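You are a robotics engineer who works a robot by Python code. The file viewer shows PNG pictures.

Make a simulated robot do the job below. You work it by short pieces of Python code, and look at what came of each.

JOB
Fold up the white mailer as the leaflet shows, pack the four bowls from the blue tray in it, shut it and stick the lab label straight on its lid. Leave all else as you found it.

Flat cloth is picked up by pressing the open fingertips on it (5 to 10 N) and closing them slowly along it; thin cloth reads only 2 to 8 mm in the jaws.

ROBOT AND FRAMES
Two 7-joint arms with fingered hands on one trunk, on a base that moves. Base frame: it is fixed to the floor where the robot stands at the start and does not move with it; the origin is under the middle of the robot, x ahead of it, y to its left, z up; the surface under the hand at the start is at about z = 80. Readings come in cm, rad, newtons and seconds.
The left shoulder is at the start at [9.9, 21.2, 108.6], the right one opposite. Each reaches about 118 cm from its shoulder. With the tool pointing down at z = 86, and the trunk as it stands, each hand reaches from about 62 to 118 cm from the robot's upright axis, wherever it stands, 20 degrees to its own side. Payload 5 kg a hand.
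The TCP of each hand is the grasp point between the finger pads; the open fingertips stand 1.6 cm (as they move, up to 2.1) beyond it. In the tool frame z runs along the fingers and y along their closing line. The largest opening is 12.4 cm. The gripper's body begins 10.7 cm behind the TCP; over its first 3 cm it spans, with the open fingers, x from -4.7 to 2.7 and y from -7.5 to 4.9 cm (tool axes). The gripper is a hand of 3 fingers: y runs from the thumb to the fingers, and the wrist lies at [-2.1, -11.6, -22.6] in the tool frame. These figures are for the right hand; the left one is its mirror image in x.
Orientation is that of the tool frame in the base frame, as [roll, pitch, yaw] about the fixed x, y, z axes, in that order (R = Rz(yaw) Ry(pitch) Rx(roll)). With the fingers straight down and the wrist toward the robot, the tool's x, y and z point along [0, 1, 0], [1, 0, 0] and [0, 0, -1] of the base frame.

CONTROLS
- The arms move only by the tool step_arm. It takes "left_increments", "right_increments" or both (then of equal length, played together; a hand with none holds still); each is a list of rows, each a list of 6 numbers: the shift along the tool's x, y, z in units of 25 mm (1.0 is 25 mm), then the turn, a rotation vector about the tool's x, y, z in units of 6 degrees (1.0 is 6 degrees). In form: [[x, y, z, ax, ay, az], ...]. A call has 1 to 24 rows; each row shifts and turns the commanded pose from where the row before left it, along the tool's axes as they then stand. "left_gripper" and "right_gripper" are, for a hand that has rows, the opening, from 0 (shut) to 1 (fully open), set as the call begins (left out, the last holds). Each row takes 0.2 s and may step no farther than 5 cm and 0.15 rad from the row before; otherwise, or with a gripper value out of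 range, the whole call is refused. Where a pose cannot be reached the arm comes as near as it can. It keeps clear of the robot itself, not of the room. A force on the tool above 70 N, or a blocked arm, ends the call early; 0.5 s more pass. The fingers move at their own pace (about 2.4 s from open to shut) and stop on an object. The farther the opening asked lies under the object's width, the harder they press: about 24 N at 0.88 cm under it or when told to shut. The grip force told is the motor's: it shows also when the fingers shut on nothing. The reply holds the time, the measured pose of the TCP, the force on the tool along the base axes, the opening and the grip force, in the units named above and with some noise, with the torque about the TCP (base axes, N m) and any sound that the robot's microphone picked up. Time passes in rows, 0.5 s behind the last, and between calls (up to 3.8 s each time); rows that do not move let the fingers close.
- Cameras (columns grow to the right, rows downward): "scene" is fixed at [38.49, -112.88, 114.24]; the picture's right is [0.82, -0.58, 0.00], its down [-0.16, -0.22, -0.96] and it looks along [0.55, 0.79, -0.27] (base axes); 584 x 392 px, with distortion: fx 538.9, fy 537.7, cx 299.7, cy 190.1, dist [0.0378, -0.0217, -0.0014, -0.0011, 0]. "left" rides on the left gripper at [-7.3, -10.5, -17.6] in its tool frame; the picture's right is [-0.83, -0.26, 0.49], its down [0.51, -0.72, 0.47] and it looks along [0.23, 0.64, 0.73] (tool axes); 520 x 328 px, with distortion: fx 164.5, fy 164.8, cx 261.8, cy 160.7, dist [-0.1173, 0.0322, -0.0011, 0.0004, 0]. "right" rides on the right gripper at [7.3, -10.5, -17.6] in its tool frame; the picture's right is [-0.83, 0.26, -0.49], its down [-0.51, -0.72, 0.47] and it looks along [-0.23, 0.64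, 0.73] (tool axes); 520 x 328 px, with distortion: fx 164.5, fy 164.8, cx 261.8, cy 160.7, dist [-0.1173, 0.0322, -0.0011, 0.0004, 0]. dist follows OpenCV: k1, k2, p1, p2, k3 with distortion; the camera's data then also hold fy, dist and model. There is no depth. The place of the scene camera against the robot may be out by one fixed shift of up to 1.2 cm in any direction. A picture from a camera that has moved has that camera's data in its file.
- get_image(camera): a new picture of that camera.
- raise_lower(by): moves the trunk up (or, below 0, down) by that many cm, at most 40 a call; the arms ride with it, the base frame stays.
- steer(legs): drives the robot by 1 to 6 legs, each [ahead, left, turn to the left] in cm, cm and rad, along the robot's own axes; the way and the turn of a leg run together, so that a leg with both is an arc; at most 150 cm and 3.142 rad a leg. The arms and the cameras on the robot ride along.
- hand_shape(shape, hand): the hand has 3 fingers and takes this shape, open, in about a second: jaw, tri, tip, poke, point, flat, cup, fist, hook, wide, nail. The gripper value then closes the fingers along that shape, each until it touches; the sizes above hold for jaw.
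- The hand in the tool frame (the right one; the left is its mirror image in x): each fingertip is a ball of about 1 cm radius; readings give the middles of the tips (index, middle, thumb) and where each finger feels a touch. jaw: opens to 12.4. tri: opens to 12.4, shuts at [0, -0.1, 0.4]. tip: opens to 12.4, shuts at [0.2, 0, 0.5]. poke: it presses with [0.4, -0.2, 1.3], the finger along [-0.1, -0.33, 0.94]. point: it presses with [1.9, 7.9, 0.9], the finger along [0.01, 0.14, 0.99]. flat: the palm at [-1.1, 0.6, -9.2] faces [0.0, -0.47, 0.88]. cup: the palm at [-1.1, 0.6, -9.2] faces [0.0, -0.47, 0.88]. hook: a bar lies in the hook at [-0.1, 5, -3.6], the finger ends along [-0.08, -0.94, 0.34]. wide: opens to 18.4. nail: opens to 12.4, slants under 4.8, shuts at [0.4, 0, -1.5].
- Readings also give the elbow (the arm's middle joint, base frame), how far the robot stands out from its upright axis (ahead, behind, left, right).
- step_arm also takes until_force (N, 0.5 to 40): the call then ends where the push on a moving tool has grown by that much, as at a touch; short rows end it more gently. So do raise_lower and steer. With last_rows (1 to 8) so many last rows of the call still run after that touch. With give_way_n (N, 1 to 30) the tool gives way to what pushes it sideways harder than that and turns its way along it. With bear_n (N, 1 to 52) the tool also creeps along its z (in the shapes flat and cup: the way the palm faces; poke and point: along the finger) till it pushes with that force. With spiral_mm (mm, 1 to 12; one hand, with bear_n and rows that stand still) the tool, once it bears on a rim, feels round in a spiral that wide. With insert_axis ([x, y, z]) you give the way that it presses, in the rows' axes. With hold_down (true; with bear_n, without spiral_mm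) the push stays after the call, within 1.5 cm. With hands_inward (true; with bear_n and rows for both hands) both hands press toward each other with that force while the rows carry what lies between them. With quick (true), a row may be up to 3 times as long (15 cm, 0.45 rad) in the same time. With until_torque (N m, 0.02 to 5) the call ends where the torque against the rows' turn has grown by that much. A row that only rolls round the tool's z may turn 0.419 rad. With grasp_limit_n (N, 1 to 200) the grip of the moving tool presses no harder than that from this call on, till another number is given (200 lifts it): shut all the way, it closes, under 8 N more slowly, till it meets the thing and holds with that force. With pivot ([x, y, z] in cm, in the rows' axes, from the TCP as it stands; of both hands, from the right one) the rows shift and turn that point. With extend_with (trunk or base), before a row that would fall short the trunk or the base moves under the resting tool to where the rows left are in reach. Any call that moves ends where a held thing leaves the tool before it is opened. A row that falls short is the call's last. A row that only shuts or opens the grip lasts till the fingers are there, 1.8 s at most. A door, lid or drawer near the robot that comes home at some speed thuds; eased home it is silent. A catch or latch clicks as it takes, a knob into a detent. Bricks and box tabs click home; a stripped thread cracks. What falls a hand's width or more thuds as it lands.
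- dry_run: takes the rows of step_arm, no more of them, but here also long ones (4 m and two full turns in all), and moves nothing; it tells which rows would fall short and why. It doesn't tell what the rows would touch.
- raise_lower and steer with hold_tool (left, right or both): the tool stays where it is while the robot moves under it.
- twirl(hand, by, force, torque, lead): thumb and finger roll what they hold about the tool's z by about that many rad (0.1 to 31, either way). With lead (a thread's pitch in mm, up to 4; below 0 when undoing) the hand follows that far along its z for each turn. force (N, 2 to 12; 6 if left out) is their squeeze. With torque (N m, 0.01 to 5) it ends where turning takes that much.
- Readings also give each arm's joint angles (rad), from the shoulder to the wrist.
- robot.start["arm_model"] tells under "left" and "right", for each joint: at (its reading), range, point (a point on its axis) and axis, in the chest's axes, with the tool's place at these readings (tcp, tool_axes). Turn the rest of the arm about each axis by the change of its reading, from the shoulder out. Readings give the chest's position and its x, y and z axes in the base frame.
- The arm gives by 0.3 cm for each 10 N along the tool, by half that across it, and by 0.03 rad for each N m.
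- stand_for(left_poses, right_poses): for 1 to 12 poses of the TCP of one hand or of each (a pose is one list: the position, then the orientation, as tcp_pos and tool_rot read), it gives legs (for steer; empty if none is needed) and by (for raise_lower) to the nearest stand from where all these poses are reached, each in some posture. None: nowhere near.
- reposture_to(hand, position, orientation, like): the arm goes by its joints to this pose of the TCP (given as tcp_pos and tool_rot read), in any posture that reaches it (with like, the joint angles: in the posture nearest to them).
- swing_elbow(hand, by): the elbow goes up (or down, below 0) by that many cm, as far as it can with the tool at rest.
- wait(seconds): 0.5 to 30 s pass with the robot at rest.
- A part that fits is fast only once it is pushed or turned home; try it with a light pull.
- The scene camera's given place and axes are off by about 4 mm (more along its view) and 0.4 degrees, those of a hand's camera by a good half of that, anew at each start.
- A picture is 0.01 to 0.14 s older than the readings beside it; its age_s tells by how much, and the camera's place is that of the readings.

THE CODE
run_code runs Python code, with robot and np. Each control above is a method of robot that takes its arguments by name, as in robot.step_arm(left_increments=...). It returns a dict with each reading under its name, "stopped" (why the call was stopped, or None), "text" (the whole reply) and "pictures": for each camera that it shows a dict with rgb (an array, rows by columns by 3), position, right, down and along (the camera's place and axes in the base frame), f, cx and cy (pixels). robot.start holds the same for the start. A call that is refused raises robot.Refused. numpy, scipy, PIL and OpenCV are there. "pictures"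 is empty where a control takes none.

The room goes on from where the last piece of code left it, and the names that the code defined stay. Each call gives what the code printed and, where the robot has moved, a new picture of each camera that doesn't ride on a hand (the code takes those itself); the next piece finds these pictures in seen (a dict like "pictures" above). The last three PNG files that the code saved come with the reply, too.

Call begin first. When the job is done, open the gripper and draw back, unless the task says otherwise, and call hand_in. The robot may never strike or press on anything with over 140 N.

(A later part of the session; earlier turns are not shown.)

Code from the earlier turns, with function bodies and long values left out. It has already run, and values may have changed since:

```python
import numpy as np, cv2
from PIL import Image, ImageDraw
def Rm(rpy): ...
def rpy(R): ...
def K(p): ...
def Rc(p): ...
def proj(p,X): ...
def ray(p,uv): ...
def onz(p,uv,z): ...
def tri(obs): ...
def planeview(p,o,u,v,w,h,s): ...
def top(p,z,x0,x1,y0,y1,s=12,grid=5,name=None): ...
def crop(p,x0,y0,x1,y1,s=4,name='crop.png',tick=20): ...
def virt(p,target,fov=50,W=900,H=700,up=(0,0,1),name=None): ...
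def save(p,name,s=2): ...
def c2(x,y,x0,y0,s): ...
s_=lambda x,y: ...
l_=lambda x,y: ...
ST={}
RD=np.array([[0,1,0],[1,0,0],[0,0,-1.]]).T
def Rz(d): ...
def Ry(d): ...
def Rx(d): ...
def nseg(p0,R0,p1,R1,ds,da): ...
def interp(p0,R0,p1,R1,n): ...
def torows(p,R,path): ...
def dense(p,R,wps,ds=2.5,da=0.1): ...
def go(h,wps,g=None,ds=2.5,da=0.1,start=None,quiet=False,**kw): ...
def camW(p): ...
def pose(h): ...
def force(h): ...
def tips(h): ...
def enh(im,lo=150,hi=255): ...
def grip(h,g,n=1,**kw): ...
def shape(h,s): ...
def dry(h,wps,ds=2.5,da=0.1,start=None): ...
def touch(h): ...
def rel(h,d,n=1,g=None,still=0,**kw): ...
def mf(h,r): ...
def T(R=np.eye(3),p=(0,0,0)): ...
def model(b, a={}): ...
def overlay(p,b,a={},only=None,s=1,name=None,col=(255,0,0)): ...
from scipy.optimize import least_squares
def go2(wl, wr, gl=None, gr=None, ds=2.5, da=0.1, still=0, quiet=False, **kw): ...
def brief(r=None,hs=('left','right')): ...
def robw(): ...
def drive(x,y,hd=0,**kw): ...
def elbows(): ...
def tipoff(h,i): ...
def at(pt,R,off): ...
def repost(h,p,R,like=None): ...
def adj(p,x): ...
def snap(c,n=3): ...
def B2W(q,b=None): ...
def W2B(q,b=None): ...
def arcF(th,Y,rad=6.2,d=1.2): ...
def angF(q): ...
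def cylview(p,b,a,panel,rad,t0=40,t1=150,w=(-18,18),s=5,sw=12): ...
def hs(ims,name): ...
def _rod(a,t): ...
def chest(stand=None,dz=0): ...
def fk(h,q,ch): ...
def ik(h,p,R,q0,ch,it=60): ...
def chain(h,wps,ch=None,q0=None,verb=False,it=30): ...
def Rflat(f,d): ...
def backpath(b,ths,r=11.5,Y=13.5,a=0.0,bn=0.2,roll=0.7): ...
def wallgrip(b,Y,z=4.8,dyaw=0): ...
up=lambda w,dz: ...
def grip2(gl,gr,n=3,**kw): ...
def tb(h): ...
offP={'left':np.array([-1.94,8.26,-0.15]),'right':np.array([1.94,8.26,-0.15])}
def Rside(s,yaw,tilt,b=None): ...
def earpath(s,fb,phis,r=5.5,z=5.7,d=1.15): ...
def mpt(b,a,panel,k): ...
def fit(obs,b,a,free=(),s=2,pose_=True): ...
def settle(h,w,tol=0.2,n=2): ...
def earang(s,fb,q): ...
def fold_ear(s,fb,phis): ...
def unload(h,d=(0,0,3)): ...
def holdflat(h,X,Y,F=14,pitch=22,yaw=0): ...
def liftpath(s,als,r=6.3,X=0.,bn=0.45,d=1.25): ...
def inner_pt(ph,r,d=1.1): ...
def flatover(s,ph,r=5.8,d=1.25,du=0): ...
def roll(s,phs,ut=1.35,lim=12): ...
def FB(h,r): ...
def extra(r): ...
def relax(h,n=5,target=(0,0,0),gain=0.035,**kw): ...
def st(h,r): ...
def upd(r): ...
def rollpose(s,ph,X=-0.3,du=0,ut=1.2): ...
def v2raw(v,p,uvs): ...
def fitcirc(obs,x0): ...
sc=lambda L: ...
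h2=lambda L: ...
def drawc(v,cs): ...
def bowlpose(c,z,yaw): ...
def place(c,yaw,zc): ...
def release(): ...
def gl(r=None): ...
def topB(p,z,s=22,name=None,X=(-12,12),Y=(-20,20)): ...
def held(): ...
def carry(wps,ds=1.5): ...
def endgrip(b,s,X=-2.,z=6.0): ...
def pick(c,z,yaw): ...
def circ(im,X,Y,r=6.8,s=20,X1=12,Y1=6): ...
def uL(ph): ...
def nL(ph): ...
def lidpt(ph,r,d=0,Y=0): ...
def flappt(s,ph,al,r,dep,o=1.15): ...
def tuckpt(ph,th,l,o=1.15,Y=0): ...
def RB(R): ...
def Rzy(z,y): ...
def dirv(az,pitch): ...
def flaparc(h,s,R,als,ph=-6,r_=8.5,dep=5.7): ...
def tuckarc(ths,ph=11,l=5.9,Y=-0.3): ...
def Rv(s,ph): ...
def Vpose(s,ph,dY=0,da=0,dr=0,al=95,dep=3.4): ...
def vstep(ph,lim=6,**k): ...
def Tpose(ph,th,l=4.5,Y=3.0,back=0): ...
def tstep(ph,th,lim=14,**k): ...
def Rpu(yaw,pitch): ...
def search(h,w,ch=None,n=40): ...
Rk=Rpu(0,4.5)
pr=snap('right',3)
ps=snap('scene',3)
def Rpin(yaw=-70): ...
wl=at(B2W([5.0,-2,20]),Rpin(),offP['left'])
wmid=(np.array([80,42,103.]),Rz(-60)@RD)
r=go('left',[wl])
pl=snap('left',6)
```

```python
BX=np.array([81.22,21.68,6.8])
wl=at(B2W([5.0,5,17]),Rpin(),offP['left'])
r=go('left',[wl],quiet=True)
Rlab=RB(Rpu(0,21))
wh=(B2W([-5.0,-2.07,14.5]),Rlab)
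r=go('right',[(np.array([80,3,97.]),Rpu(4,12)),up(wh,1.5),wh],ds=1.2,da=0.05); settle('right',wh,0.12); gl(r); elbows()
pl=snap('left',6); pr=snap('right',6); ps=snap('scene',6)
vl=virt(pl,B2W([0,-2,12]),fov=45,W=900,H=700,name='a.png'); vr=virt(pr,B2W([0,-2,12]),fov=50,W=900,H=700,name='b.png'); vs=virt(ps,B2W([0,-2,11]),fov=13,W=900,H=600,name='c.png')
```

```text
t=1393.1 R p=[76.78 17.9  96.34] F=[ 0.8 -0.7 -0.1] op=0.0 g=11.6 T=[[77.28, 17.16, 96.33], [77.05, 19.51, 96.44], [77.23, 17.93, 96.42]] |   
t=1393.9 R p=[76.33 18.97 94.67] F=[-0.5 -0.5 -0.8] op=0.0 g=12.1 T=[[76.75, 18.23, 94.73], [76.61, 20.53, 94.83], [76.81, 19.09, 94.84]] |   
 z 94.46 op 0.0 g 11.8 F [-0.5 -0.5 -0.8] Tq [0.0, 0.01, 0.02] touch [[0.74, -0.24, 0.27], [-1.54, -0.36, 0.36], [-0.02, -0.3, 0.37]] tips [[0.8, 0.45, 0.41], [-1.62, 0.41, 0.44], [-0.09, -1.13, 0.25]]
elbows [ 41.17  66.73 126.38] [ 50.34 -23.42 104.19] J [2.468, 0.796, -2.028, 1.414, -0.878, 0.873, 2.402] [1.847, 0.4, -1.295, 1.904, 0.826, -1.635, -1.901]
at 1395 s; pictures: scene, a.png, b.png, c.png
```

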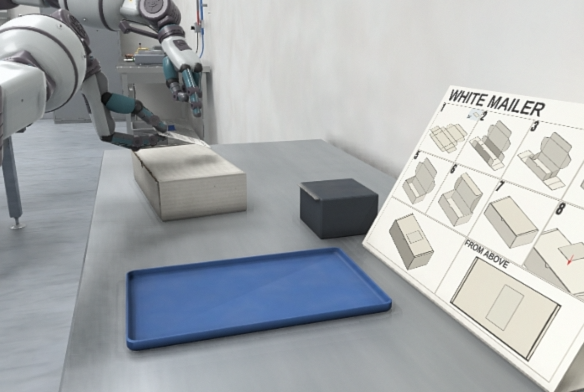

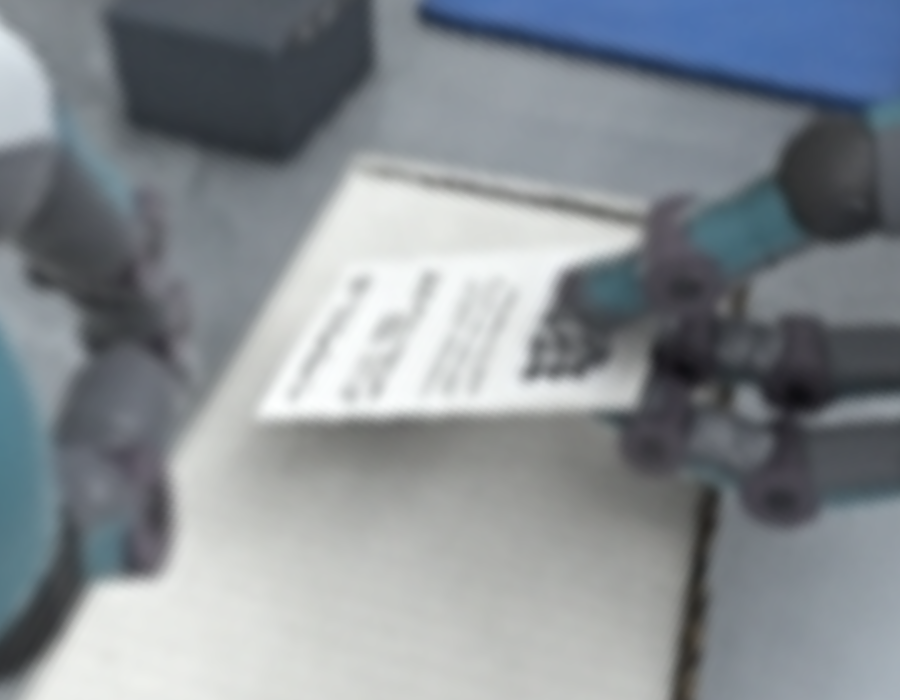

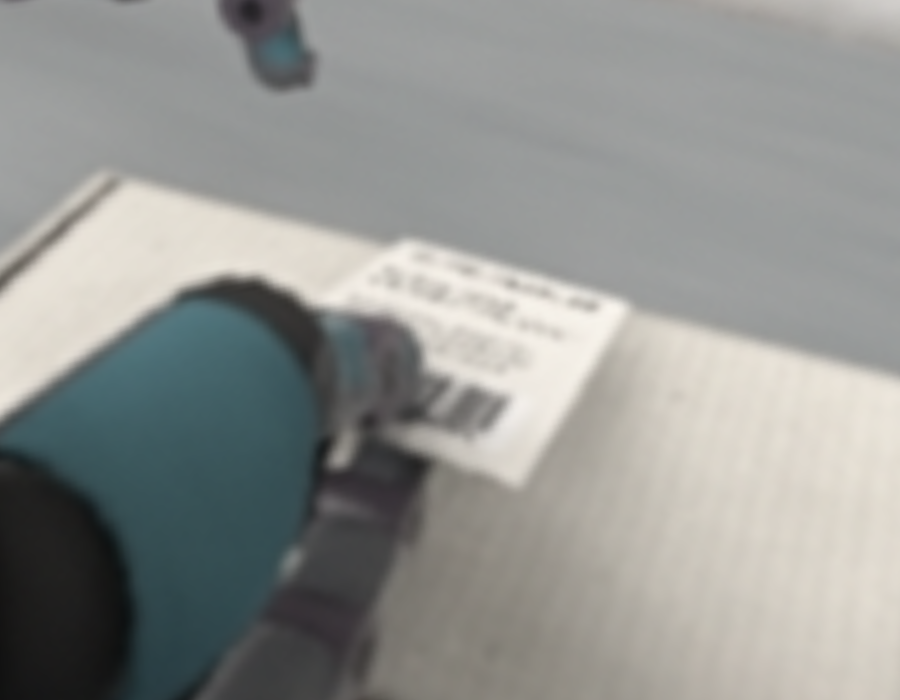

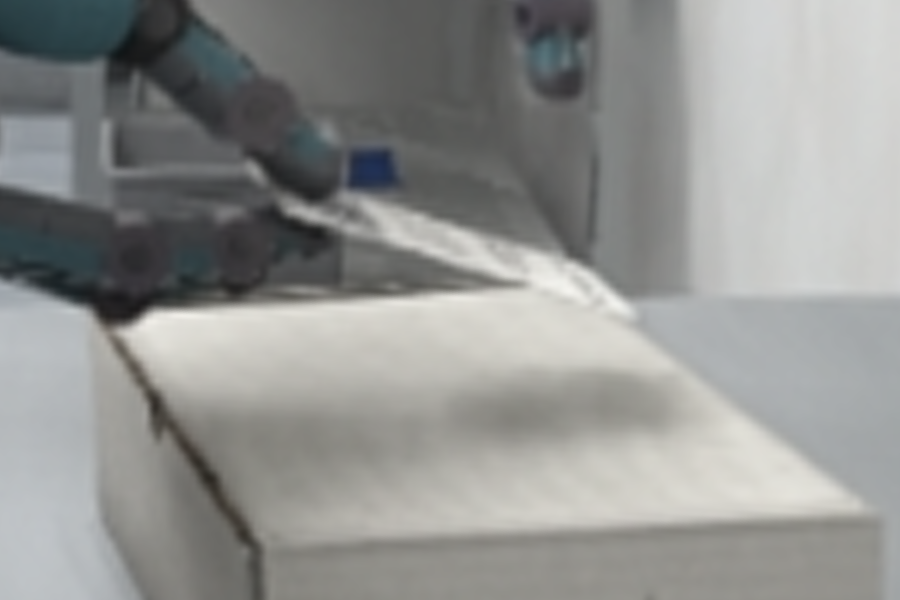

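```python
from scipy.spatial.transform import Rotation as Rot
LL,LW=11.7,7.6
cor={'FL':[LL/2,LW/2,0],'FR':[LL/2,-LW/2,0],'NL':[-LL/2,LW/2,0],'NR':[-LL/2,-LW/2,0]}
def labpts(x): 
    R=Rz(x[5])@Ry(x[4])@Rx(x[3]); return {k:x[:3]+R@np.array(v) for k,v in cor.items()}
def fitlab(obs,x0=(0,-2,12.5,0,17,0)):
    def res(x):
        P=labpts(x); return np.concatenate([(np.ravel(proj(p,B2W(P[k])))-np.array(uv))*w for p,k,uv,w in obs])
    s=least_squares(res,np.array(x0,float)); print('x',s.x.round(2),'res',s.fun.round(1)); return s.x
obs=[(vl,'FL',(256,417),1),(vl,'FR',(349,262),1),(vl,'NL',(638,409),1),(vr,'FL',(404,238),1),(vr,'FR',(633,303),1),(vr,'NR',(521,489),1)]
xl=fitlab(obs); print({k:v.round(2) for k,v in labpts(xl).items()})
fitlab(obs[:3]); fitlab(obs[3:])
print([np.ravel(proj(vs,B2W(v))).round() for v in labpts(xl).values()])
print([W2B(t) for t in touch('right')],[W2B(t) for t in tips('right')])
im1=topB(pl,7.85,22,None,(-12,12),(-20,20)); im2=topB(pr,7.85,22,None,(-12,12),(-20,20))
Image.fromarray(np.vstack([im1,im2])).save('a.png')
```

```text
x [-0.54 -2.21 13.05  0.09 19.21 -0.63] res [-4.3  1.5 -5.3  1.2  5.3 -4.1  4.5  4.   2.3 -1.  -4.5  1. ]
{'FL': array([ 5.03,  1.53, 11.13]), 'FR': array([ 4.94, -6.07, 11.12]), 'NL': array([-6.02,  1.65, 14.98]), 'NR': array([-6.11, -5.95, 14.97])}
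x [-0.49 -2.51 12.73 -0.97 19.38 -1.89] res [ 0.  0. -0. -0.  0. -0.]
x [-0.76 -2.27 13.38  1.79 20.09  0.25] res [ 0. -0. -0.  0.  0. -0.]
[array([584., 268.]), array([642., 315.]), array([233., 158.]), array([271., 199.])]
[array([-4.66, -2.89, 14.48]), array([-4.54, -0.61, 14.58]), array([-4.55, -2.13, 14.51])] [array([-4.78, -2.94, 13.79]), array([-4.74, -0.52, 13.83]), array([-4.37, -2.06, 15.33])]
at 1395 s; pictures: a.png
```

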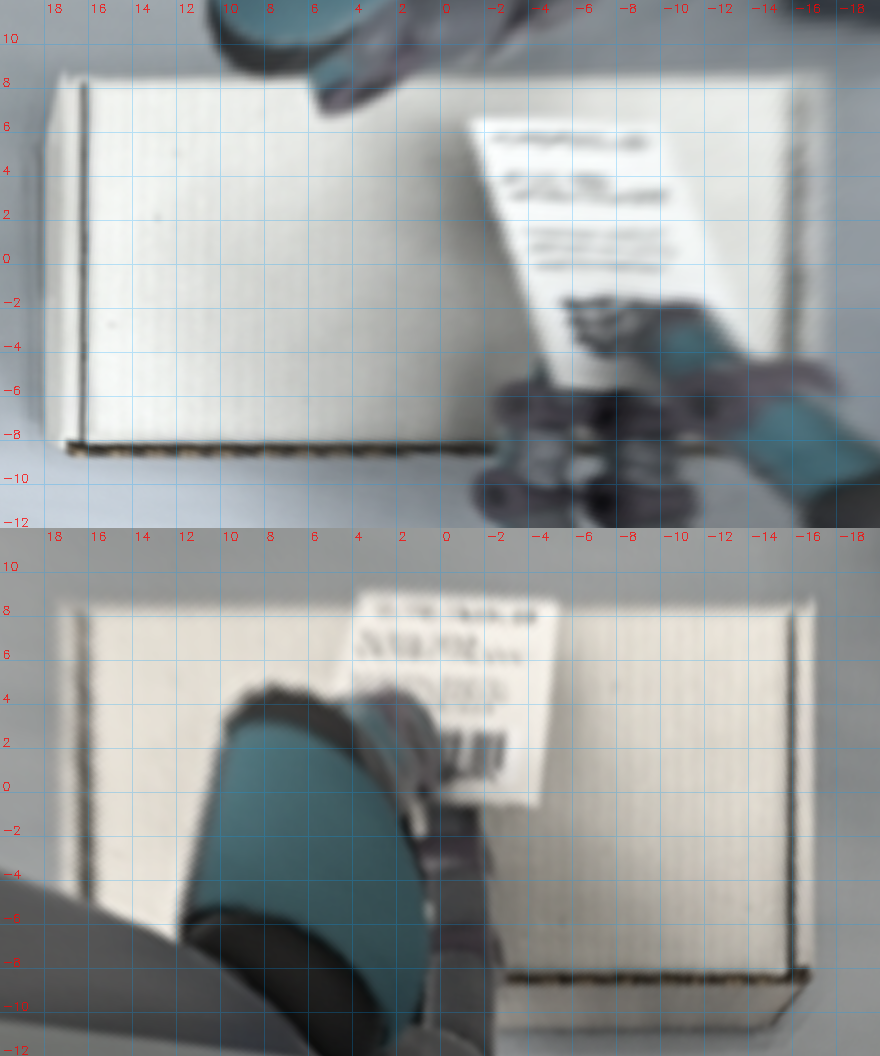

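```python
p_,R_=pose('right')
xl2=xl.copy(); xl2[5]=-1.0; xl2[3]=0.7
RlW=Rz(BX[2])@Rz(xl2[5])@Ry(xl2[4])@Rx(xl2[3]); farW=B2W((labpts(xl)['FL']+labpts(xl)['FR'])/2)
Rrel=R_.T@RlW; offF=R_.T@(farW-p_); print(offF)
def labpose(X,Y,Z,tilt=25,yaw=0,roll=0):
    Rl=Rz(BX[2])@Rz(yaw)@Ry(tilt)@Rx(roll); return at(B2W([X,Y,Z]),Rl@Rrel.T,offF)
w=labpose(5.85,-1.97,8.65)
r=go('right',[labpose(5.85,-1.97,10.5),w],ds=0.6,da=0.04,until_force=2.5); settle('right',w,0.08); gl(r)
def farnow(): p,R=pose('right'); return W2B(p+R@offF)
print(farnow())
pl=snap('left',6); pr=snap('right',6); ps=snap('scene',6)
im1=topB(pl,8.3,36,None,(-2,11),(-14,10)); im2=topB(pr,8.3,36,None,(-2,11),(-14,10))
Image.fromarray(np.vstack([im1,im2])).save('a.png'); vs=virt(ps,B2W([-2,-2,10]),fov=14,W=900,H=600,name='c.png')
```

```text
[ 0.14 -0.54 10.49]
t=1397.0 R p=[77.59 19.18 93.21] F=[-0.1  0.6 -0.3] op=0.0 g=12.3 T=[[78.03, 18.42, 93.25], [77.85, 20.7, 93.32], [78.07, 19.19, 93.27]] |   
 z 93.02 op 0.0 g 12.4 F [-0.1  0.6 -0.3] Tq [0.01, 0.01, 0.02] touch [[0.74, -0.23, 0.3], [-1.51, -0.36, 0.36], [-0.03, -0.26, 0.46]] tips [[0.8, 0.45, 0.41], [-1.53, 0.55, 0.47], [-0.09, -1.13, 0.25]]
[ 5.84 -1.86  8.66]
at 1398 s; pictures: scene, a.png, c.png
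```

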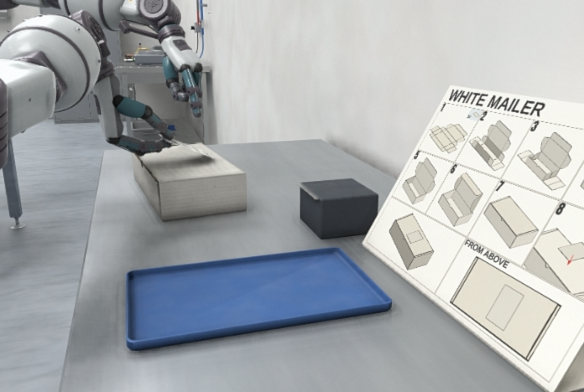

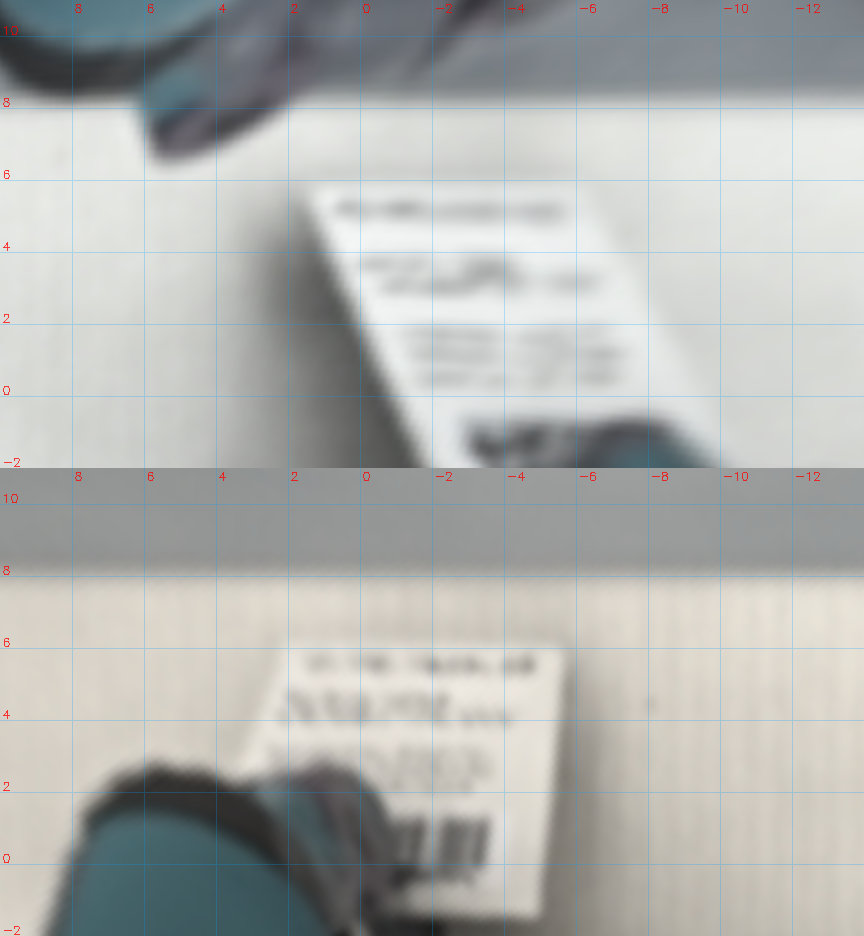

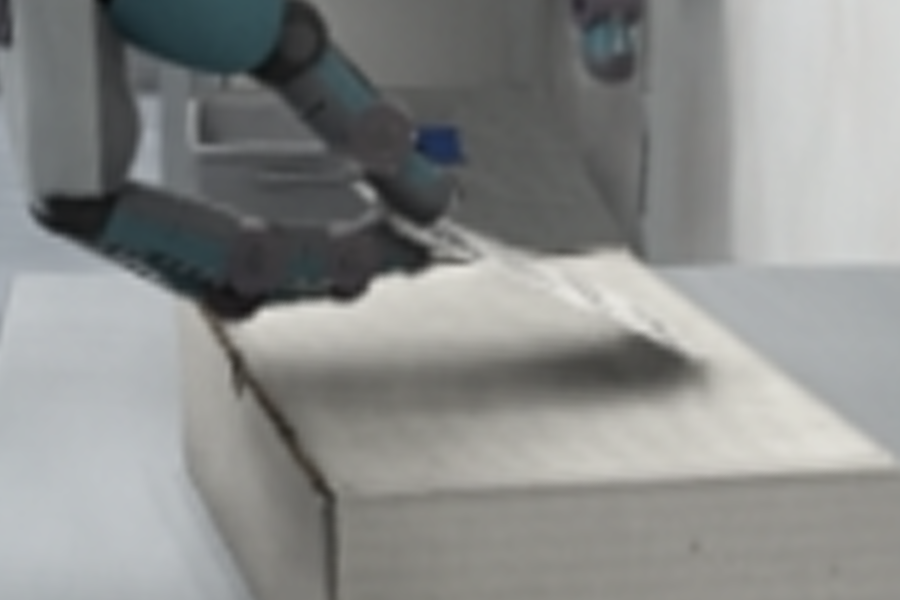

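```python
w=labpose(5.9,-1.95,7.95,yaw=0.5)
r=go('right',[w,w],ds=0.25,da=0.03,until_force=2.0); settle('right',w,0.08); gl(r); print(farnow())
wl1=at(B2W([5.0,-2.0,13.5]),Rpin(),offP['left']); wl2=at(B2W([5.0,-2.0,10.4]),Rpin(),offP['left'])
r=go('left',[wl1,wl2],ds=0.8,until_force=2.0); assert not r['stopped']; settle('left',wl2,0.1)
print(W2B(tips('left')[0]),tb('left'))
pl=snap('left',3); pr=snap('right',3); ps=snap('scene',3)
im1=topB(pl,8.0,36,None,(-2,11),(-14,10)); im2=topB(pr,8.0,36,None,(-2,11),(-14,10))
Image.fromarray(np.vstack([im1,im2])).save('a.png'); vs=virt(ps,B2W([-2,-2,10]),fov=14,W=900,H=600,name='c.png')
```

```text
t=1399.5 R p=[77.68 19.07 92.31] F=[0.5 0.1 0. ] op=0.0 g=11.8 T=[[78.16, 18.32, 92.3], [77.99, 20.56, 92.43], [78.22, 19.11, 92.38]] |   
 z 92.27 op 0.0 g 11.1 F [0.5 0.1 0. ] Tq [0.0, 0.0, -0.01] touch [[0.85, -0.17, 0.29], [-1.53, -0.33, 0.47], [-0.05, -0.28, 0.48]] tips [[0.8, 0.45, 0.41], [-1.53, 0.55, 0.47], [-0.01, -1.13, 0.45]]
[ 5.91 -1.91  7.98]
t=1404.8 L p=[84.45 28.63 90.34] F=[-0.5 -0.5 -0.1] op=11.9 g=0.1  |   
[ 4.95 -1.41 10.19] []
at 1405 s; pictures: scene, a.png, c.png
```

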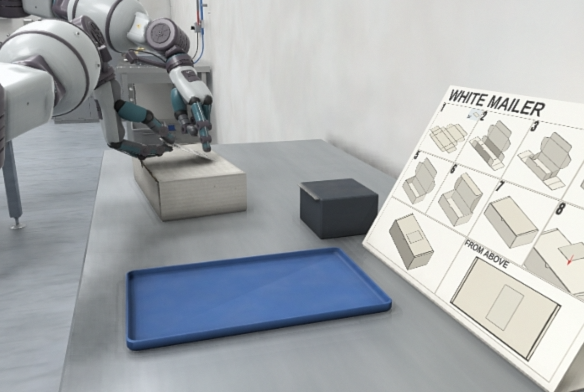

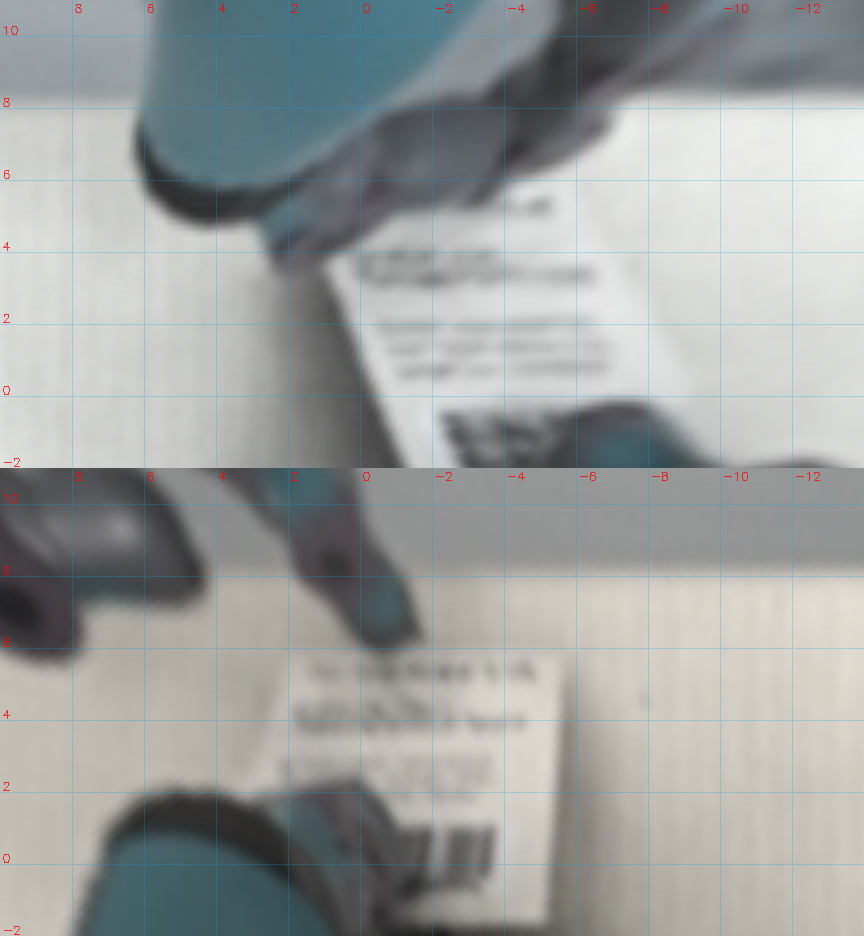

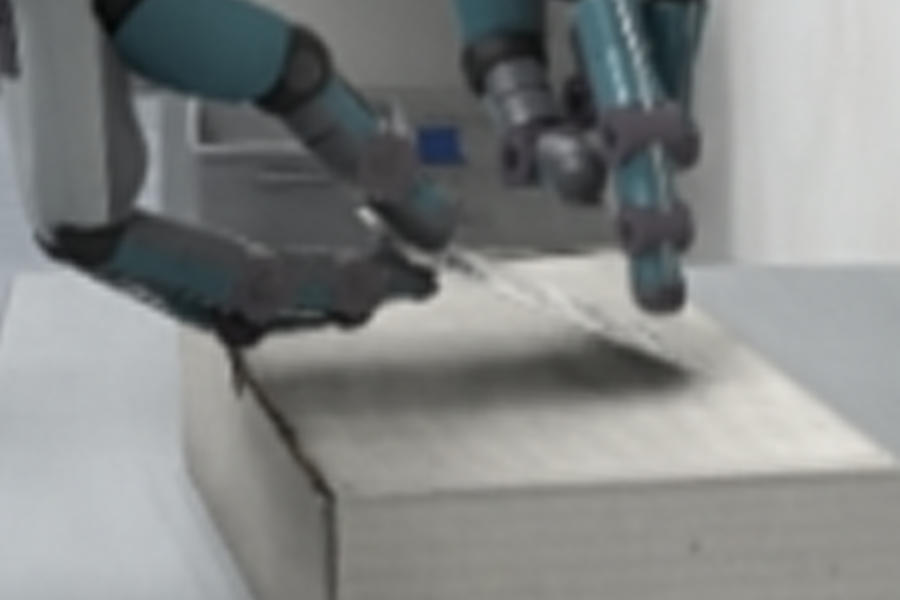

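```python
r=rel('left',Rz(BX[2])@[0.05,-0.5,0],2,still=2)
for i in range(10):
    r=rel('left',[0,0,-0.13],1,still=3); f=FB('left',r)
    print(W2B(tips('left')[0]),f,tb('left'),FB('right',r))
    if tb('left') and f[2]>0.6: break
r=upd(robot.step_arm(left_increments=[[0]*6]*8,bear_n=2.0,hold_down=True)); print(r['text'][:600])
print(W2B(tips('left')[0]),FB('left',r),tb('left'),FB('right',r))
pl=snap('left',3); pr=snap('right',3); ps=snap('scene',3)
im1=topB(pl,8.0,36,None,(-2,11),(-14,10)); im2=topB(pr,8.0,36,None,(-2,11),(-14,10))
Image.fromarray(np.vstack([im1,im2])).save('a.png'); vs=virt(ps,B2W([-2,-2,10]),fov=14,W=900,H=600,name='c.png')
```

```text
[ 4.98 -1.76 10.11] [-0.1  0.1  0. ] [] [-0.1  0.1  0. ]
[ 5.11 -1.93 10.06] [-0.1  0.   0.2] [] [ 0.2 -0.2 -0.2]
[ 4.92 -1.96  9.9 ] [-0.3  0.4  0. ] [] [-0.1 -0.1  0.1]
[ 5.06 -1.9   9.7 ] [ 0.1 -0.1  0.2] [] [-0.2  0.1  0.1]
[ 4.99 -1.83  9.64] [ 0.2 -0.  -0.5] [] [ 0.2 -0.   0.7]
[ 5.01 -1.85  9.63] [-0.2  0.2  0.3] [] [-0.1  0.   0.1]
[ 4.97 -1.98  9.39] [-0.2  0.1  0.6] [[4.7, -1.9, 8.6]] [0.4 0.2 0.2]
[ 4.95 -1.93  9.33] [ 0.2 -0.   0.7] [[4.6, -1.8, 8.6]] [ 0.3  0.2 -0.1]
t: 1414.9
left_tcp_pos: [89.03, 1.54, 89.31]
left_tool_rot: [3.138, -0.003, 0.171]
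left_ft_force: [1.0, 0.6, 2.2]
left_mean force: [0.43, 0.22, 1.54]
left_still pressing with: 2
left_wrist_torque: [-0.18, -0.01, 0.02]
left_opening: 0.03
left_grasp_force: 0.1
left_shape: point
left_fingertips: [[-1.79, 7.82, -0.01], [1.41, -0.87, -6.81], [-2.34, 3.66, -3.21]]
left_touch: [[-2.39, 8.06, 0.71], -, -]
left_joint angles: [2.372, 0.682, -2.058, 1.408, -0.922, 0.721, 2.464]
left_elbow: [61.64, 46.07, 123.96]
right_tcp_pos: [79.92, -4.99, 92.28]
right_tool_rot: [-2.032, -0.009, -1.718]
right_ft_force:
[ 5.06 -1.97  9.24] [0.3 0.3 1.5] [[4.6, -2.4, 8.5]] [ 0.1  0.3 -0.3]
at 1415 s; pictures: scene, a.png, c.png
```

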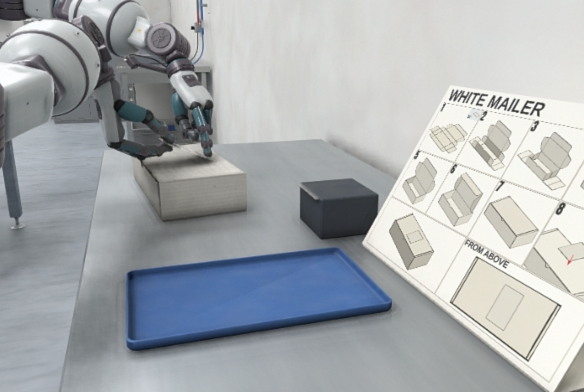

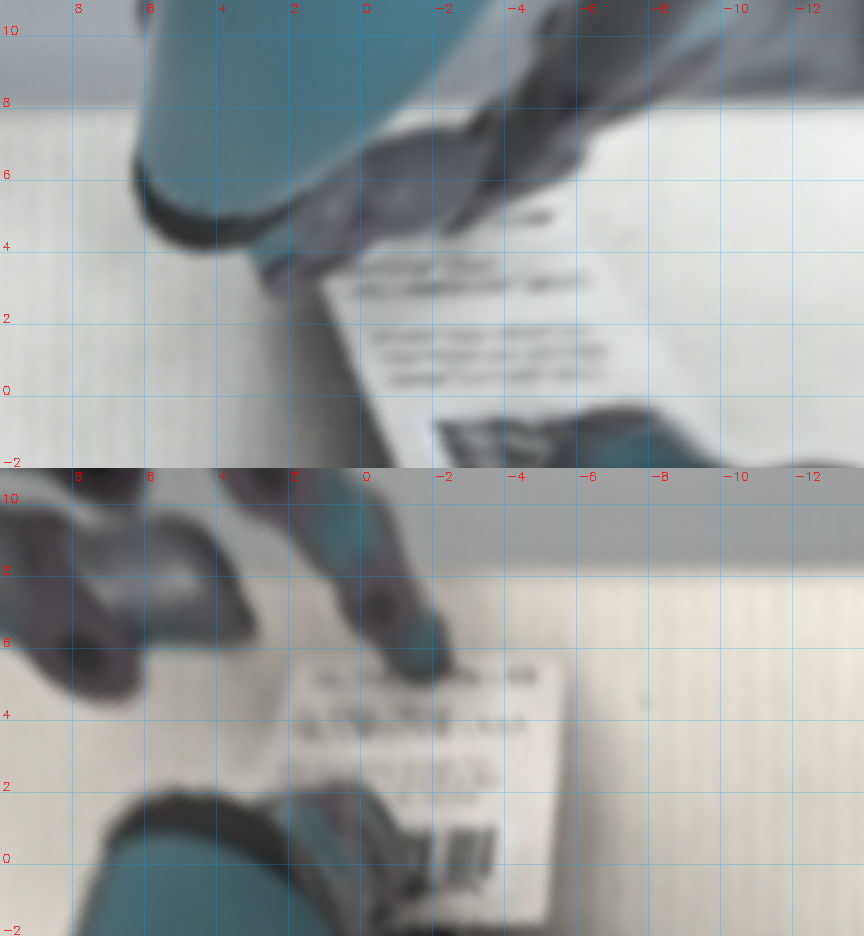

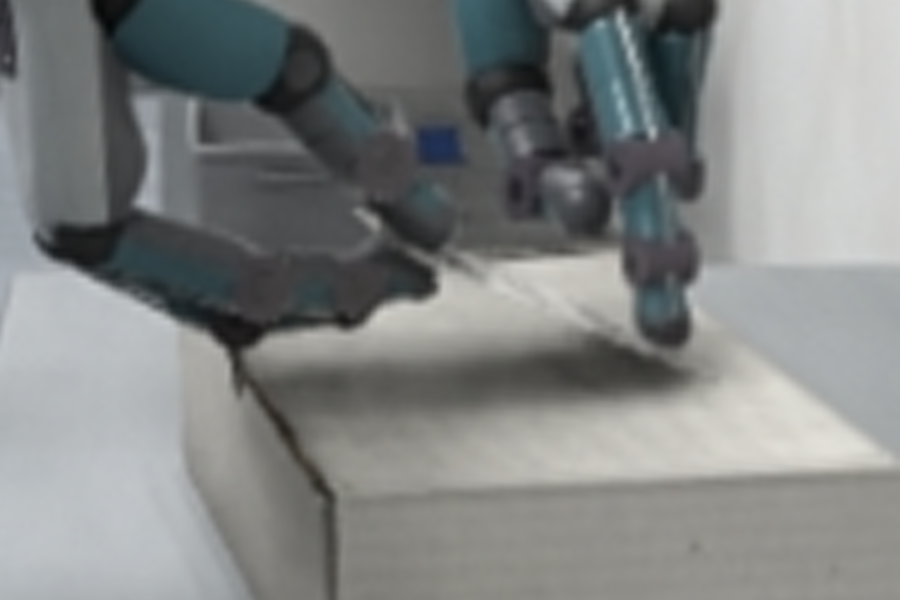

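```python
r=rel('right',[0,0,0.3],3,g=0.08,still=3); print(FB('right',r),tb('right'),'L',FB('left',r),tb('left'),r['stopped'],'still' in r['text'])
ps=snap('scene',2); v1=virt(ps,B2W([-2,-2,10]),fov=14,W=600,H=400)['rgb']
r=rel('right',Rz(BX[2])@[-1.2,0,0],6,still=2); print(FB('right',r),tb('right'),'L',FB('left',r),tb('left'),r['stopped'],'still' in r['text'])
ps=snap('scene',2); v2=virt(ps,B2W([-2,-2,10]),fov=14,W=600,H=400)['rgb']
hs([v1,v2],'c.png')
pl=snap('left',2); pr=snap('right',2)
im1=topB(pl,8.0,30,None,(-6,11),(-14,10)); im2=topB(pr,8.0,30,None,(-6,11),(-14,10))
Image.fromarray(np.vstack([im1,im2])).save('a.png')
```

```text
[-0.2  0.  -0.1] [] L [0.5 0.1 1.8] [[4.6, -2.5, 8.5]] None True
[-0.5 -0.2 -0.4] [] L [ 0.9 -0.1  2.3] [[4.6, -2.4, 8.6]] None True
at 1419 s; pictures: scene, c.png, a.png
```

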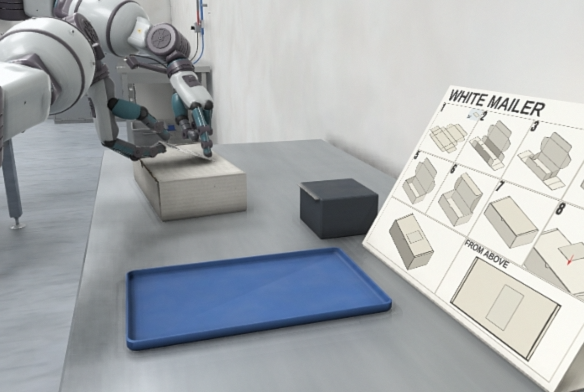

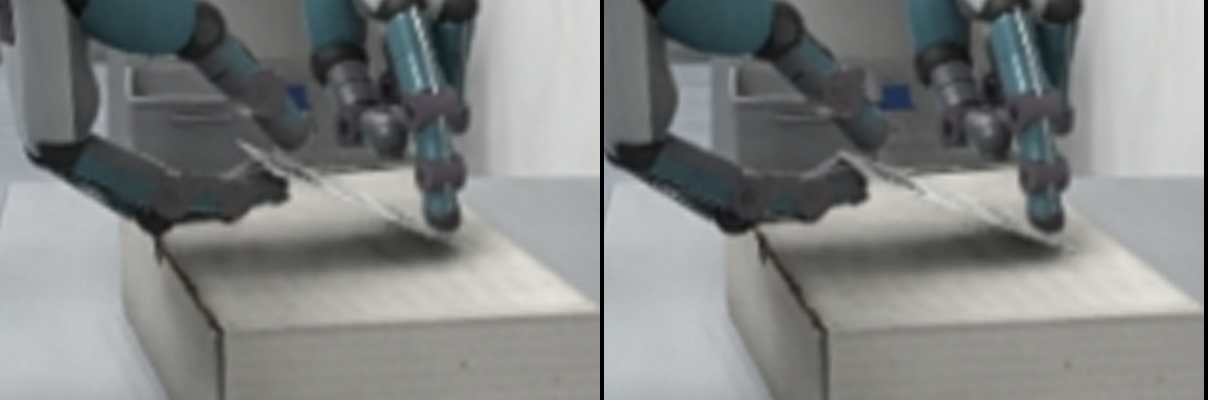

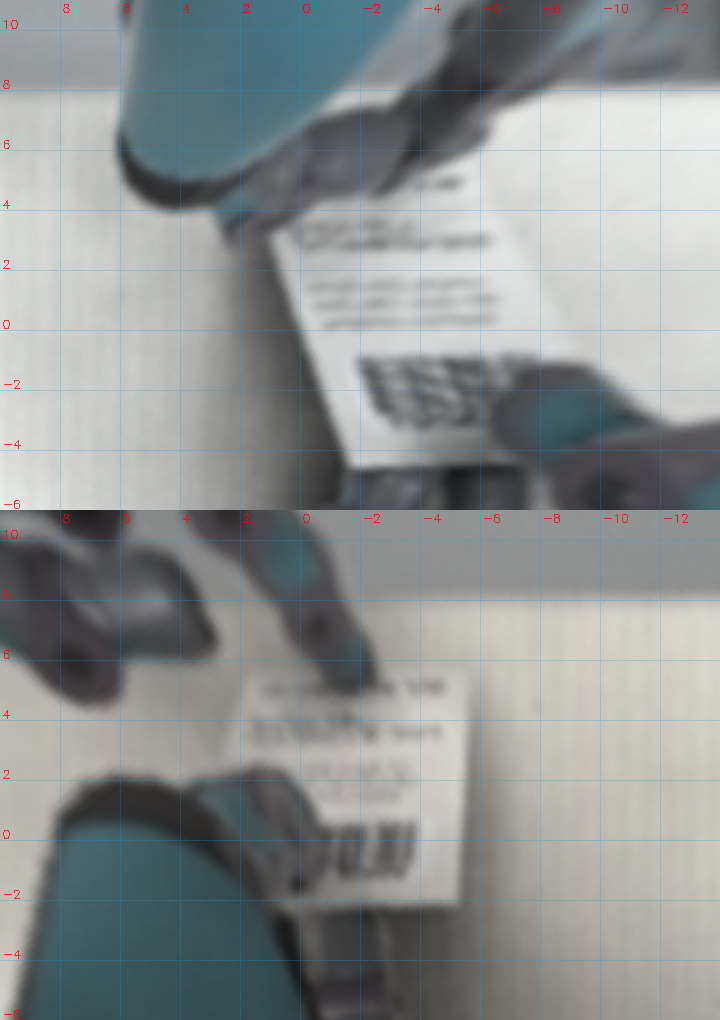

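```python
r=rel('right',Rz(BX[2])@[-2.0,0,0],14,still=2); print(FB('right',r),tb('right'),'L',FB('left',r),tb('left'),r['stopped'],'still' in r['text'])
r=rel('right',Rz(BX[2])@[-3.0,0,1.0],6,still=3); print(FB('right',r),tb('right'),'L',FB('left',r),tb('left'),r['stopped'],'still' in r['text'])
ps=snap('scene',2); v2=virt(ps,B2W([-2,-2,10]),fov=14,W=900,H=600,name='c.png')
pl=snap('left',2); pr=snap('right',2)
im1=topB(pl,7.9,24,None,(-10,10),(-19,19)); im2=topB(pr,7.9,24,None,(-10,10),(-19,19))
Image.fromarray(np.vstack([im1,im2])).save('a.png')
```

```text
[-0.4 -0.3 -0.1] [] L [0.1 0.2 0.4] [[5.0, -2.0, 7.9]] None True
[-0.1 -0.4  0. ] [] L [0.3 0.1 1.8] [[5.0, -2.0, 7.8]] None True
at 1425 s; pictures: scene, c.png, a.png
```

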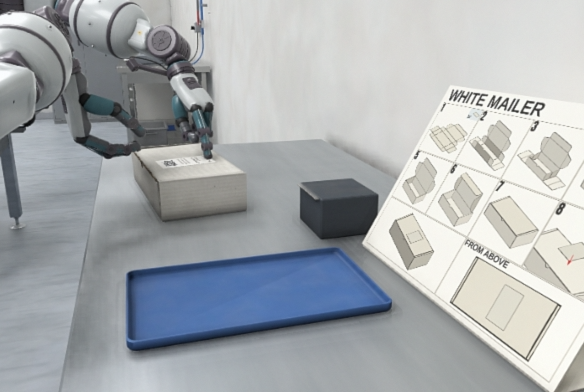

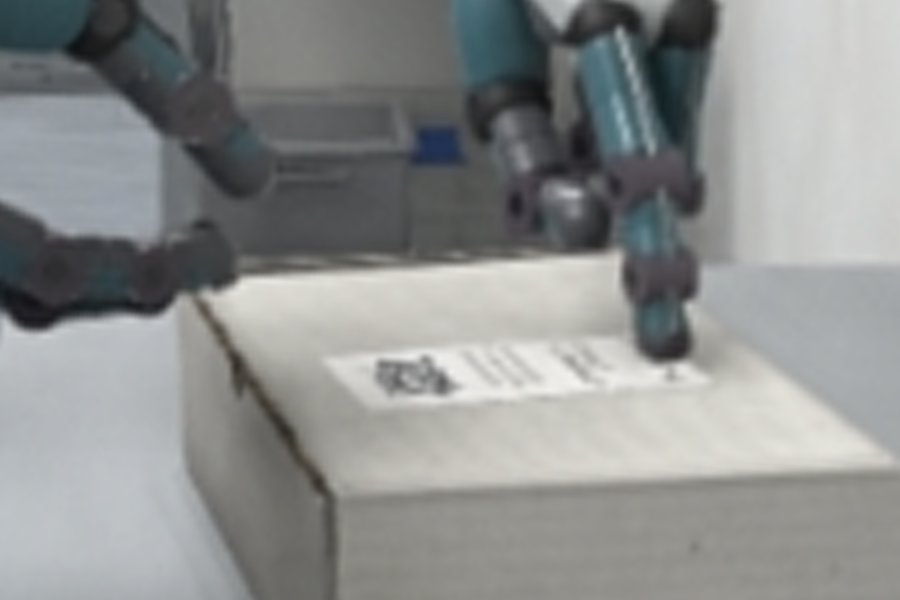

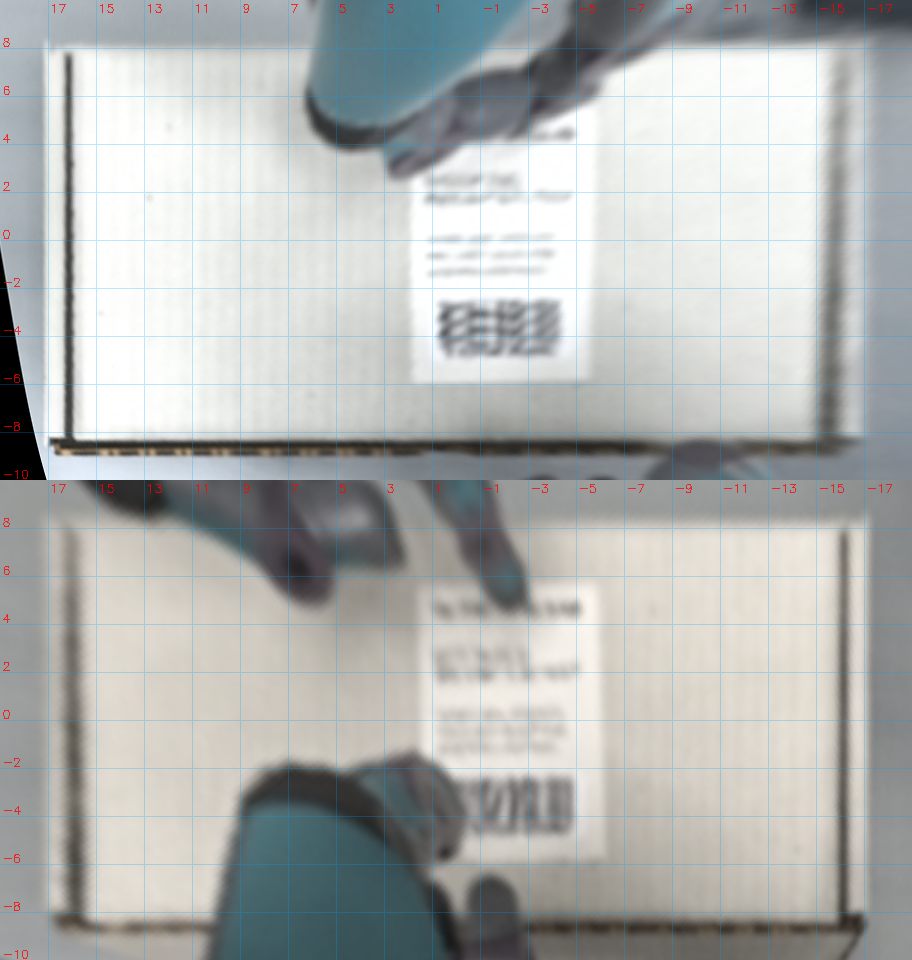

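```python
r=rel('left',[0,0,1.5],5,still=1); r=rel('left',[0,0,5],4)
w=at(B2W([9,-8,16]),Rpin(),offP['left']); r=go('left',[w],quiet=True); settle('left',w,0.2)
r=rel('right',Rz(BX[2])@[-4,-1,5],5,still=2)
pl=snap('left',8); pr=snap('right',4)
im1=topB(pl,7.85,26,None,(-10,10),(-19,19)); im2=topB(pr,7.85,26,None,(-10,10),(-19,19))
Image.fromarray(np.vstack([im1,im2])).save('a.png')
def rawB(p,z,s=26,X=(-10,10),Y=(-19,19)):
    Z=Rz(BX[2]); return planeview(p,B2W([X[1],Y[1],z]),Z@[0,-1,0],Z@[-1,0,0],Y[1]-Y[0],X[1]-X[0],s).astype(float).mean(2)
def edge(g,axis,pos,rng_,sign,s=26,X1=10,Y1=19,half=0.7):
    pts=[]
    for t in np.arange(rng_[0],rng_[1],0.25):
        if axis=='Y': r0=int((X1-t)*s); c0=int((Y1-pos-half)*s); pr_=g[r0-3:r0+4,c0:c0+int(2*half*s)].mean(0); base=Y1-c0/s
        else: c0=int((Y1-t)*s); r0=int((X1-pos-half)*s); pr_=g[r0:r0+int(2*half*s),c0-3:c0+4].mean(1); base=X1-r0/s
        d=np.clip(np.diff(pr_)*sign,0,None)**2
        pts.append((t,base-((d*(np.arange(len(d))+1)).sum()/max(d.sum(),1e-9))/s))
    pts=np.array(pts); k=np.polyfit(pts[:,0],pts[:,1],1)
    return round(float(np.polyval(k,pts[:,0].mean())),2), round(float(np.degrees(np.arctan(k[0]))*(1 if axis=='Y' else -1)),2)
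def measure(p):
    g=rawB(p,7.85)
    print('label L',edge(g,'Y',1.85,(-5,5),1),'R',edge(g,'Y',-5.8,(-5,5),-1),'near',edge(g,'X',-5.85,(-5,1),-1,half=0.6),'far',edge(g,'X',5.7,(-5,1),1,half=0.5),' box back',edge(g,'X',8.35,(-14,14),1),'front',edge(g,'X',-8.3,(-14,14),-1),'gapL',edge(g,'Y',16.1,(-7,7),1),'gapR',edge(g,'Y',-16,(-7,7),-1))
measure(pl); measure(pr)
```

```text
label L (1.89, 1.31) R (-5.79, -1.29) near (-5.62, 1.29) far (5.77, 1.11)  box back (8.27, 0.19) front (-8.02, -0.13) gapL (16.55, -4.84) gapR (-15.51, -0.8)
label L (1.7, 2.86) R (-5.9, 0.8) near (-5.73, 1.82) far (5.93, 0.51)  box back (8.44, -0.22) front (-8.19, 0.17) gapL (15.83, 0.61) gapR (-15.76, 0.03)
at 1430 s; pictures: scene, a.png
```

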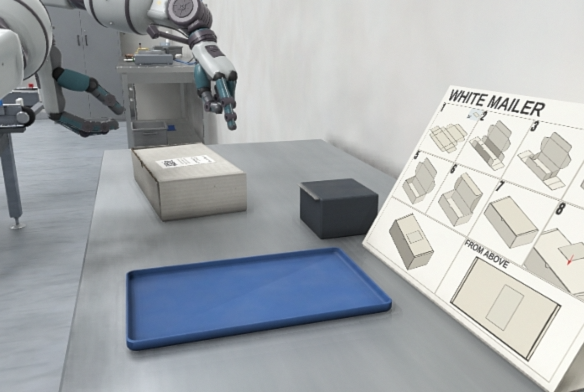

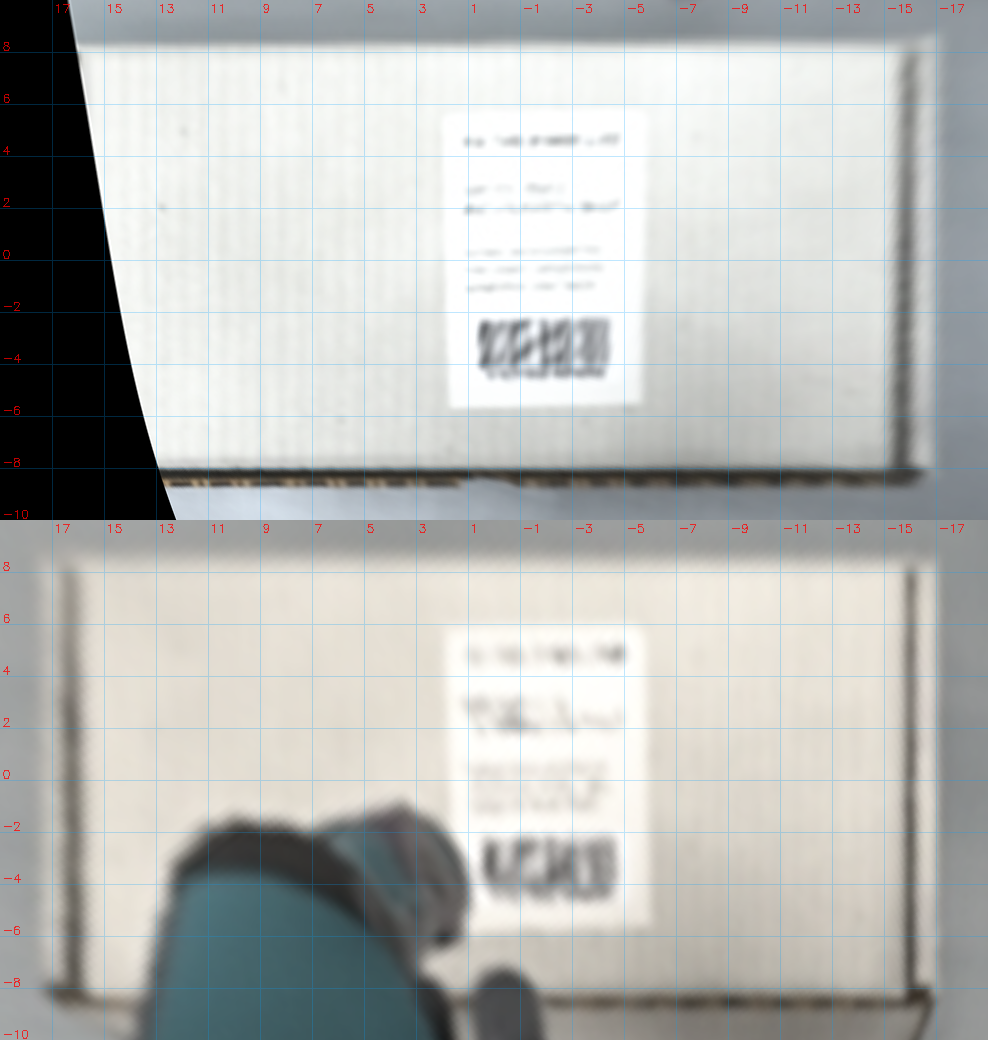

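```python
r=rel('right',Rz(BX[2])@[-2,-6,3],4,still=1)
offPn=np.array(ST['left_fingertips'][0]); print(offPn)
def presson(X,Y,F):
    w=at(B2W([X,Y,10.0]),Rpin(),offPn)
    r=go('left',[up(w,1.0),w],ds=1.2,until_force=3,quiet=True); settle('left',w,0.15)
    r=rel('left',[0,0,-1.8],12,until_force=2.0)
    r=upd(robot.step_arm(left_increments=[[0]*6]*12,bear_n=F))
    print((X,Y),'F',FB('left',r),tb('left'),r['stopped'])
    r=rel('left',[0,0,2.2],5,still=1)
for X,Y,F in ((0,-2,10),(4.4,0.6,8),(4.4,-4.6,8),(0,-4.6,8),(-4.4,-4.6,7),(-4.4,-2,7),(-4.4,0.6,7),(0,0.6,8),(4.4,-2,8)):
    presson(X,Y,F)
w=at(B2W([9,-8,16]),Rpin(),offP['left']); r=go('left',[up(pose('left'),4),w],quiet=True); settle('left',w,0.2)
pl=snap('left',8); pr=snap('right',4)
im1=topB(pl,7.85,26,None,(-10,10),(-19,19)); im2=topB(pr,7.85,26,None,(-10,10),(-19,19))
Image.fromarray(np.vstack([im1,im2])).save('a.png'); measure(pl); measure(pr)
```

```text
[-1.79  7.73 -0.01]
(0, -2) F [-0.8  2.3  8.2] [[0.4, -2.7, 8.0]] None
(4.4, 0.6) F [-0.1  1.6  6.5] [[4.6, 0.2, 7.9]] None
(4.4, -4.6) F [-0.7  1.9  6.5] [[4.4, -5.0, 7.9]] None
(0, -4.6) F [-0.3  1.7  6.4] [[0.2, -5.0, 7.9]] None
(-4.4, -4.6) F [0.1 1.5 5.5] [[-4.1, -5.0, 7.7]] None
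(-4.4, -2) F [-0.8  1.7  5.8] [[-4.1, -2.3, 7.7]] None
(-4.4, 0.6) F [-0.3  1.2  5.4] [[-4.1, 0.1, 7.7]] None
(0, 0.6) F [-0.3  1.7  6.6] [[0.3, 0.1, 7.9]] None
(4.4, -2) F [-0.4  2.   6.4] [[4.2, -2.3, 8.0]] None
label L (1.76, 1.05) R (-5.89, -0.69) near (-5.59, 1.46) far (5.75, 1.51)  box back (8.35, 0.25) front (-8.02, -0.09) gapL (16.53, -4.98) gapR (-15.64, -1.1)
label L (1.63, 1.32) R (-5.99, 1.35) near (-5.79, -5.87) far (5.68, 0.87)  box back (8.18, 0.04) front (-8.32, 0.13) gapL (15.65, 0.45) gapR (-15.8, 0.26)
at 1525 s; pictures: scene, a.png
```

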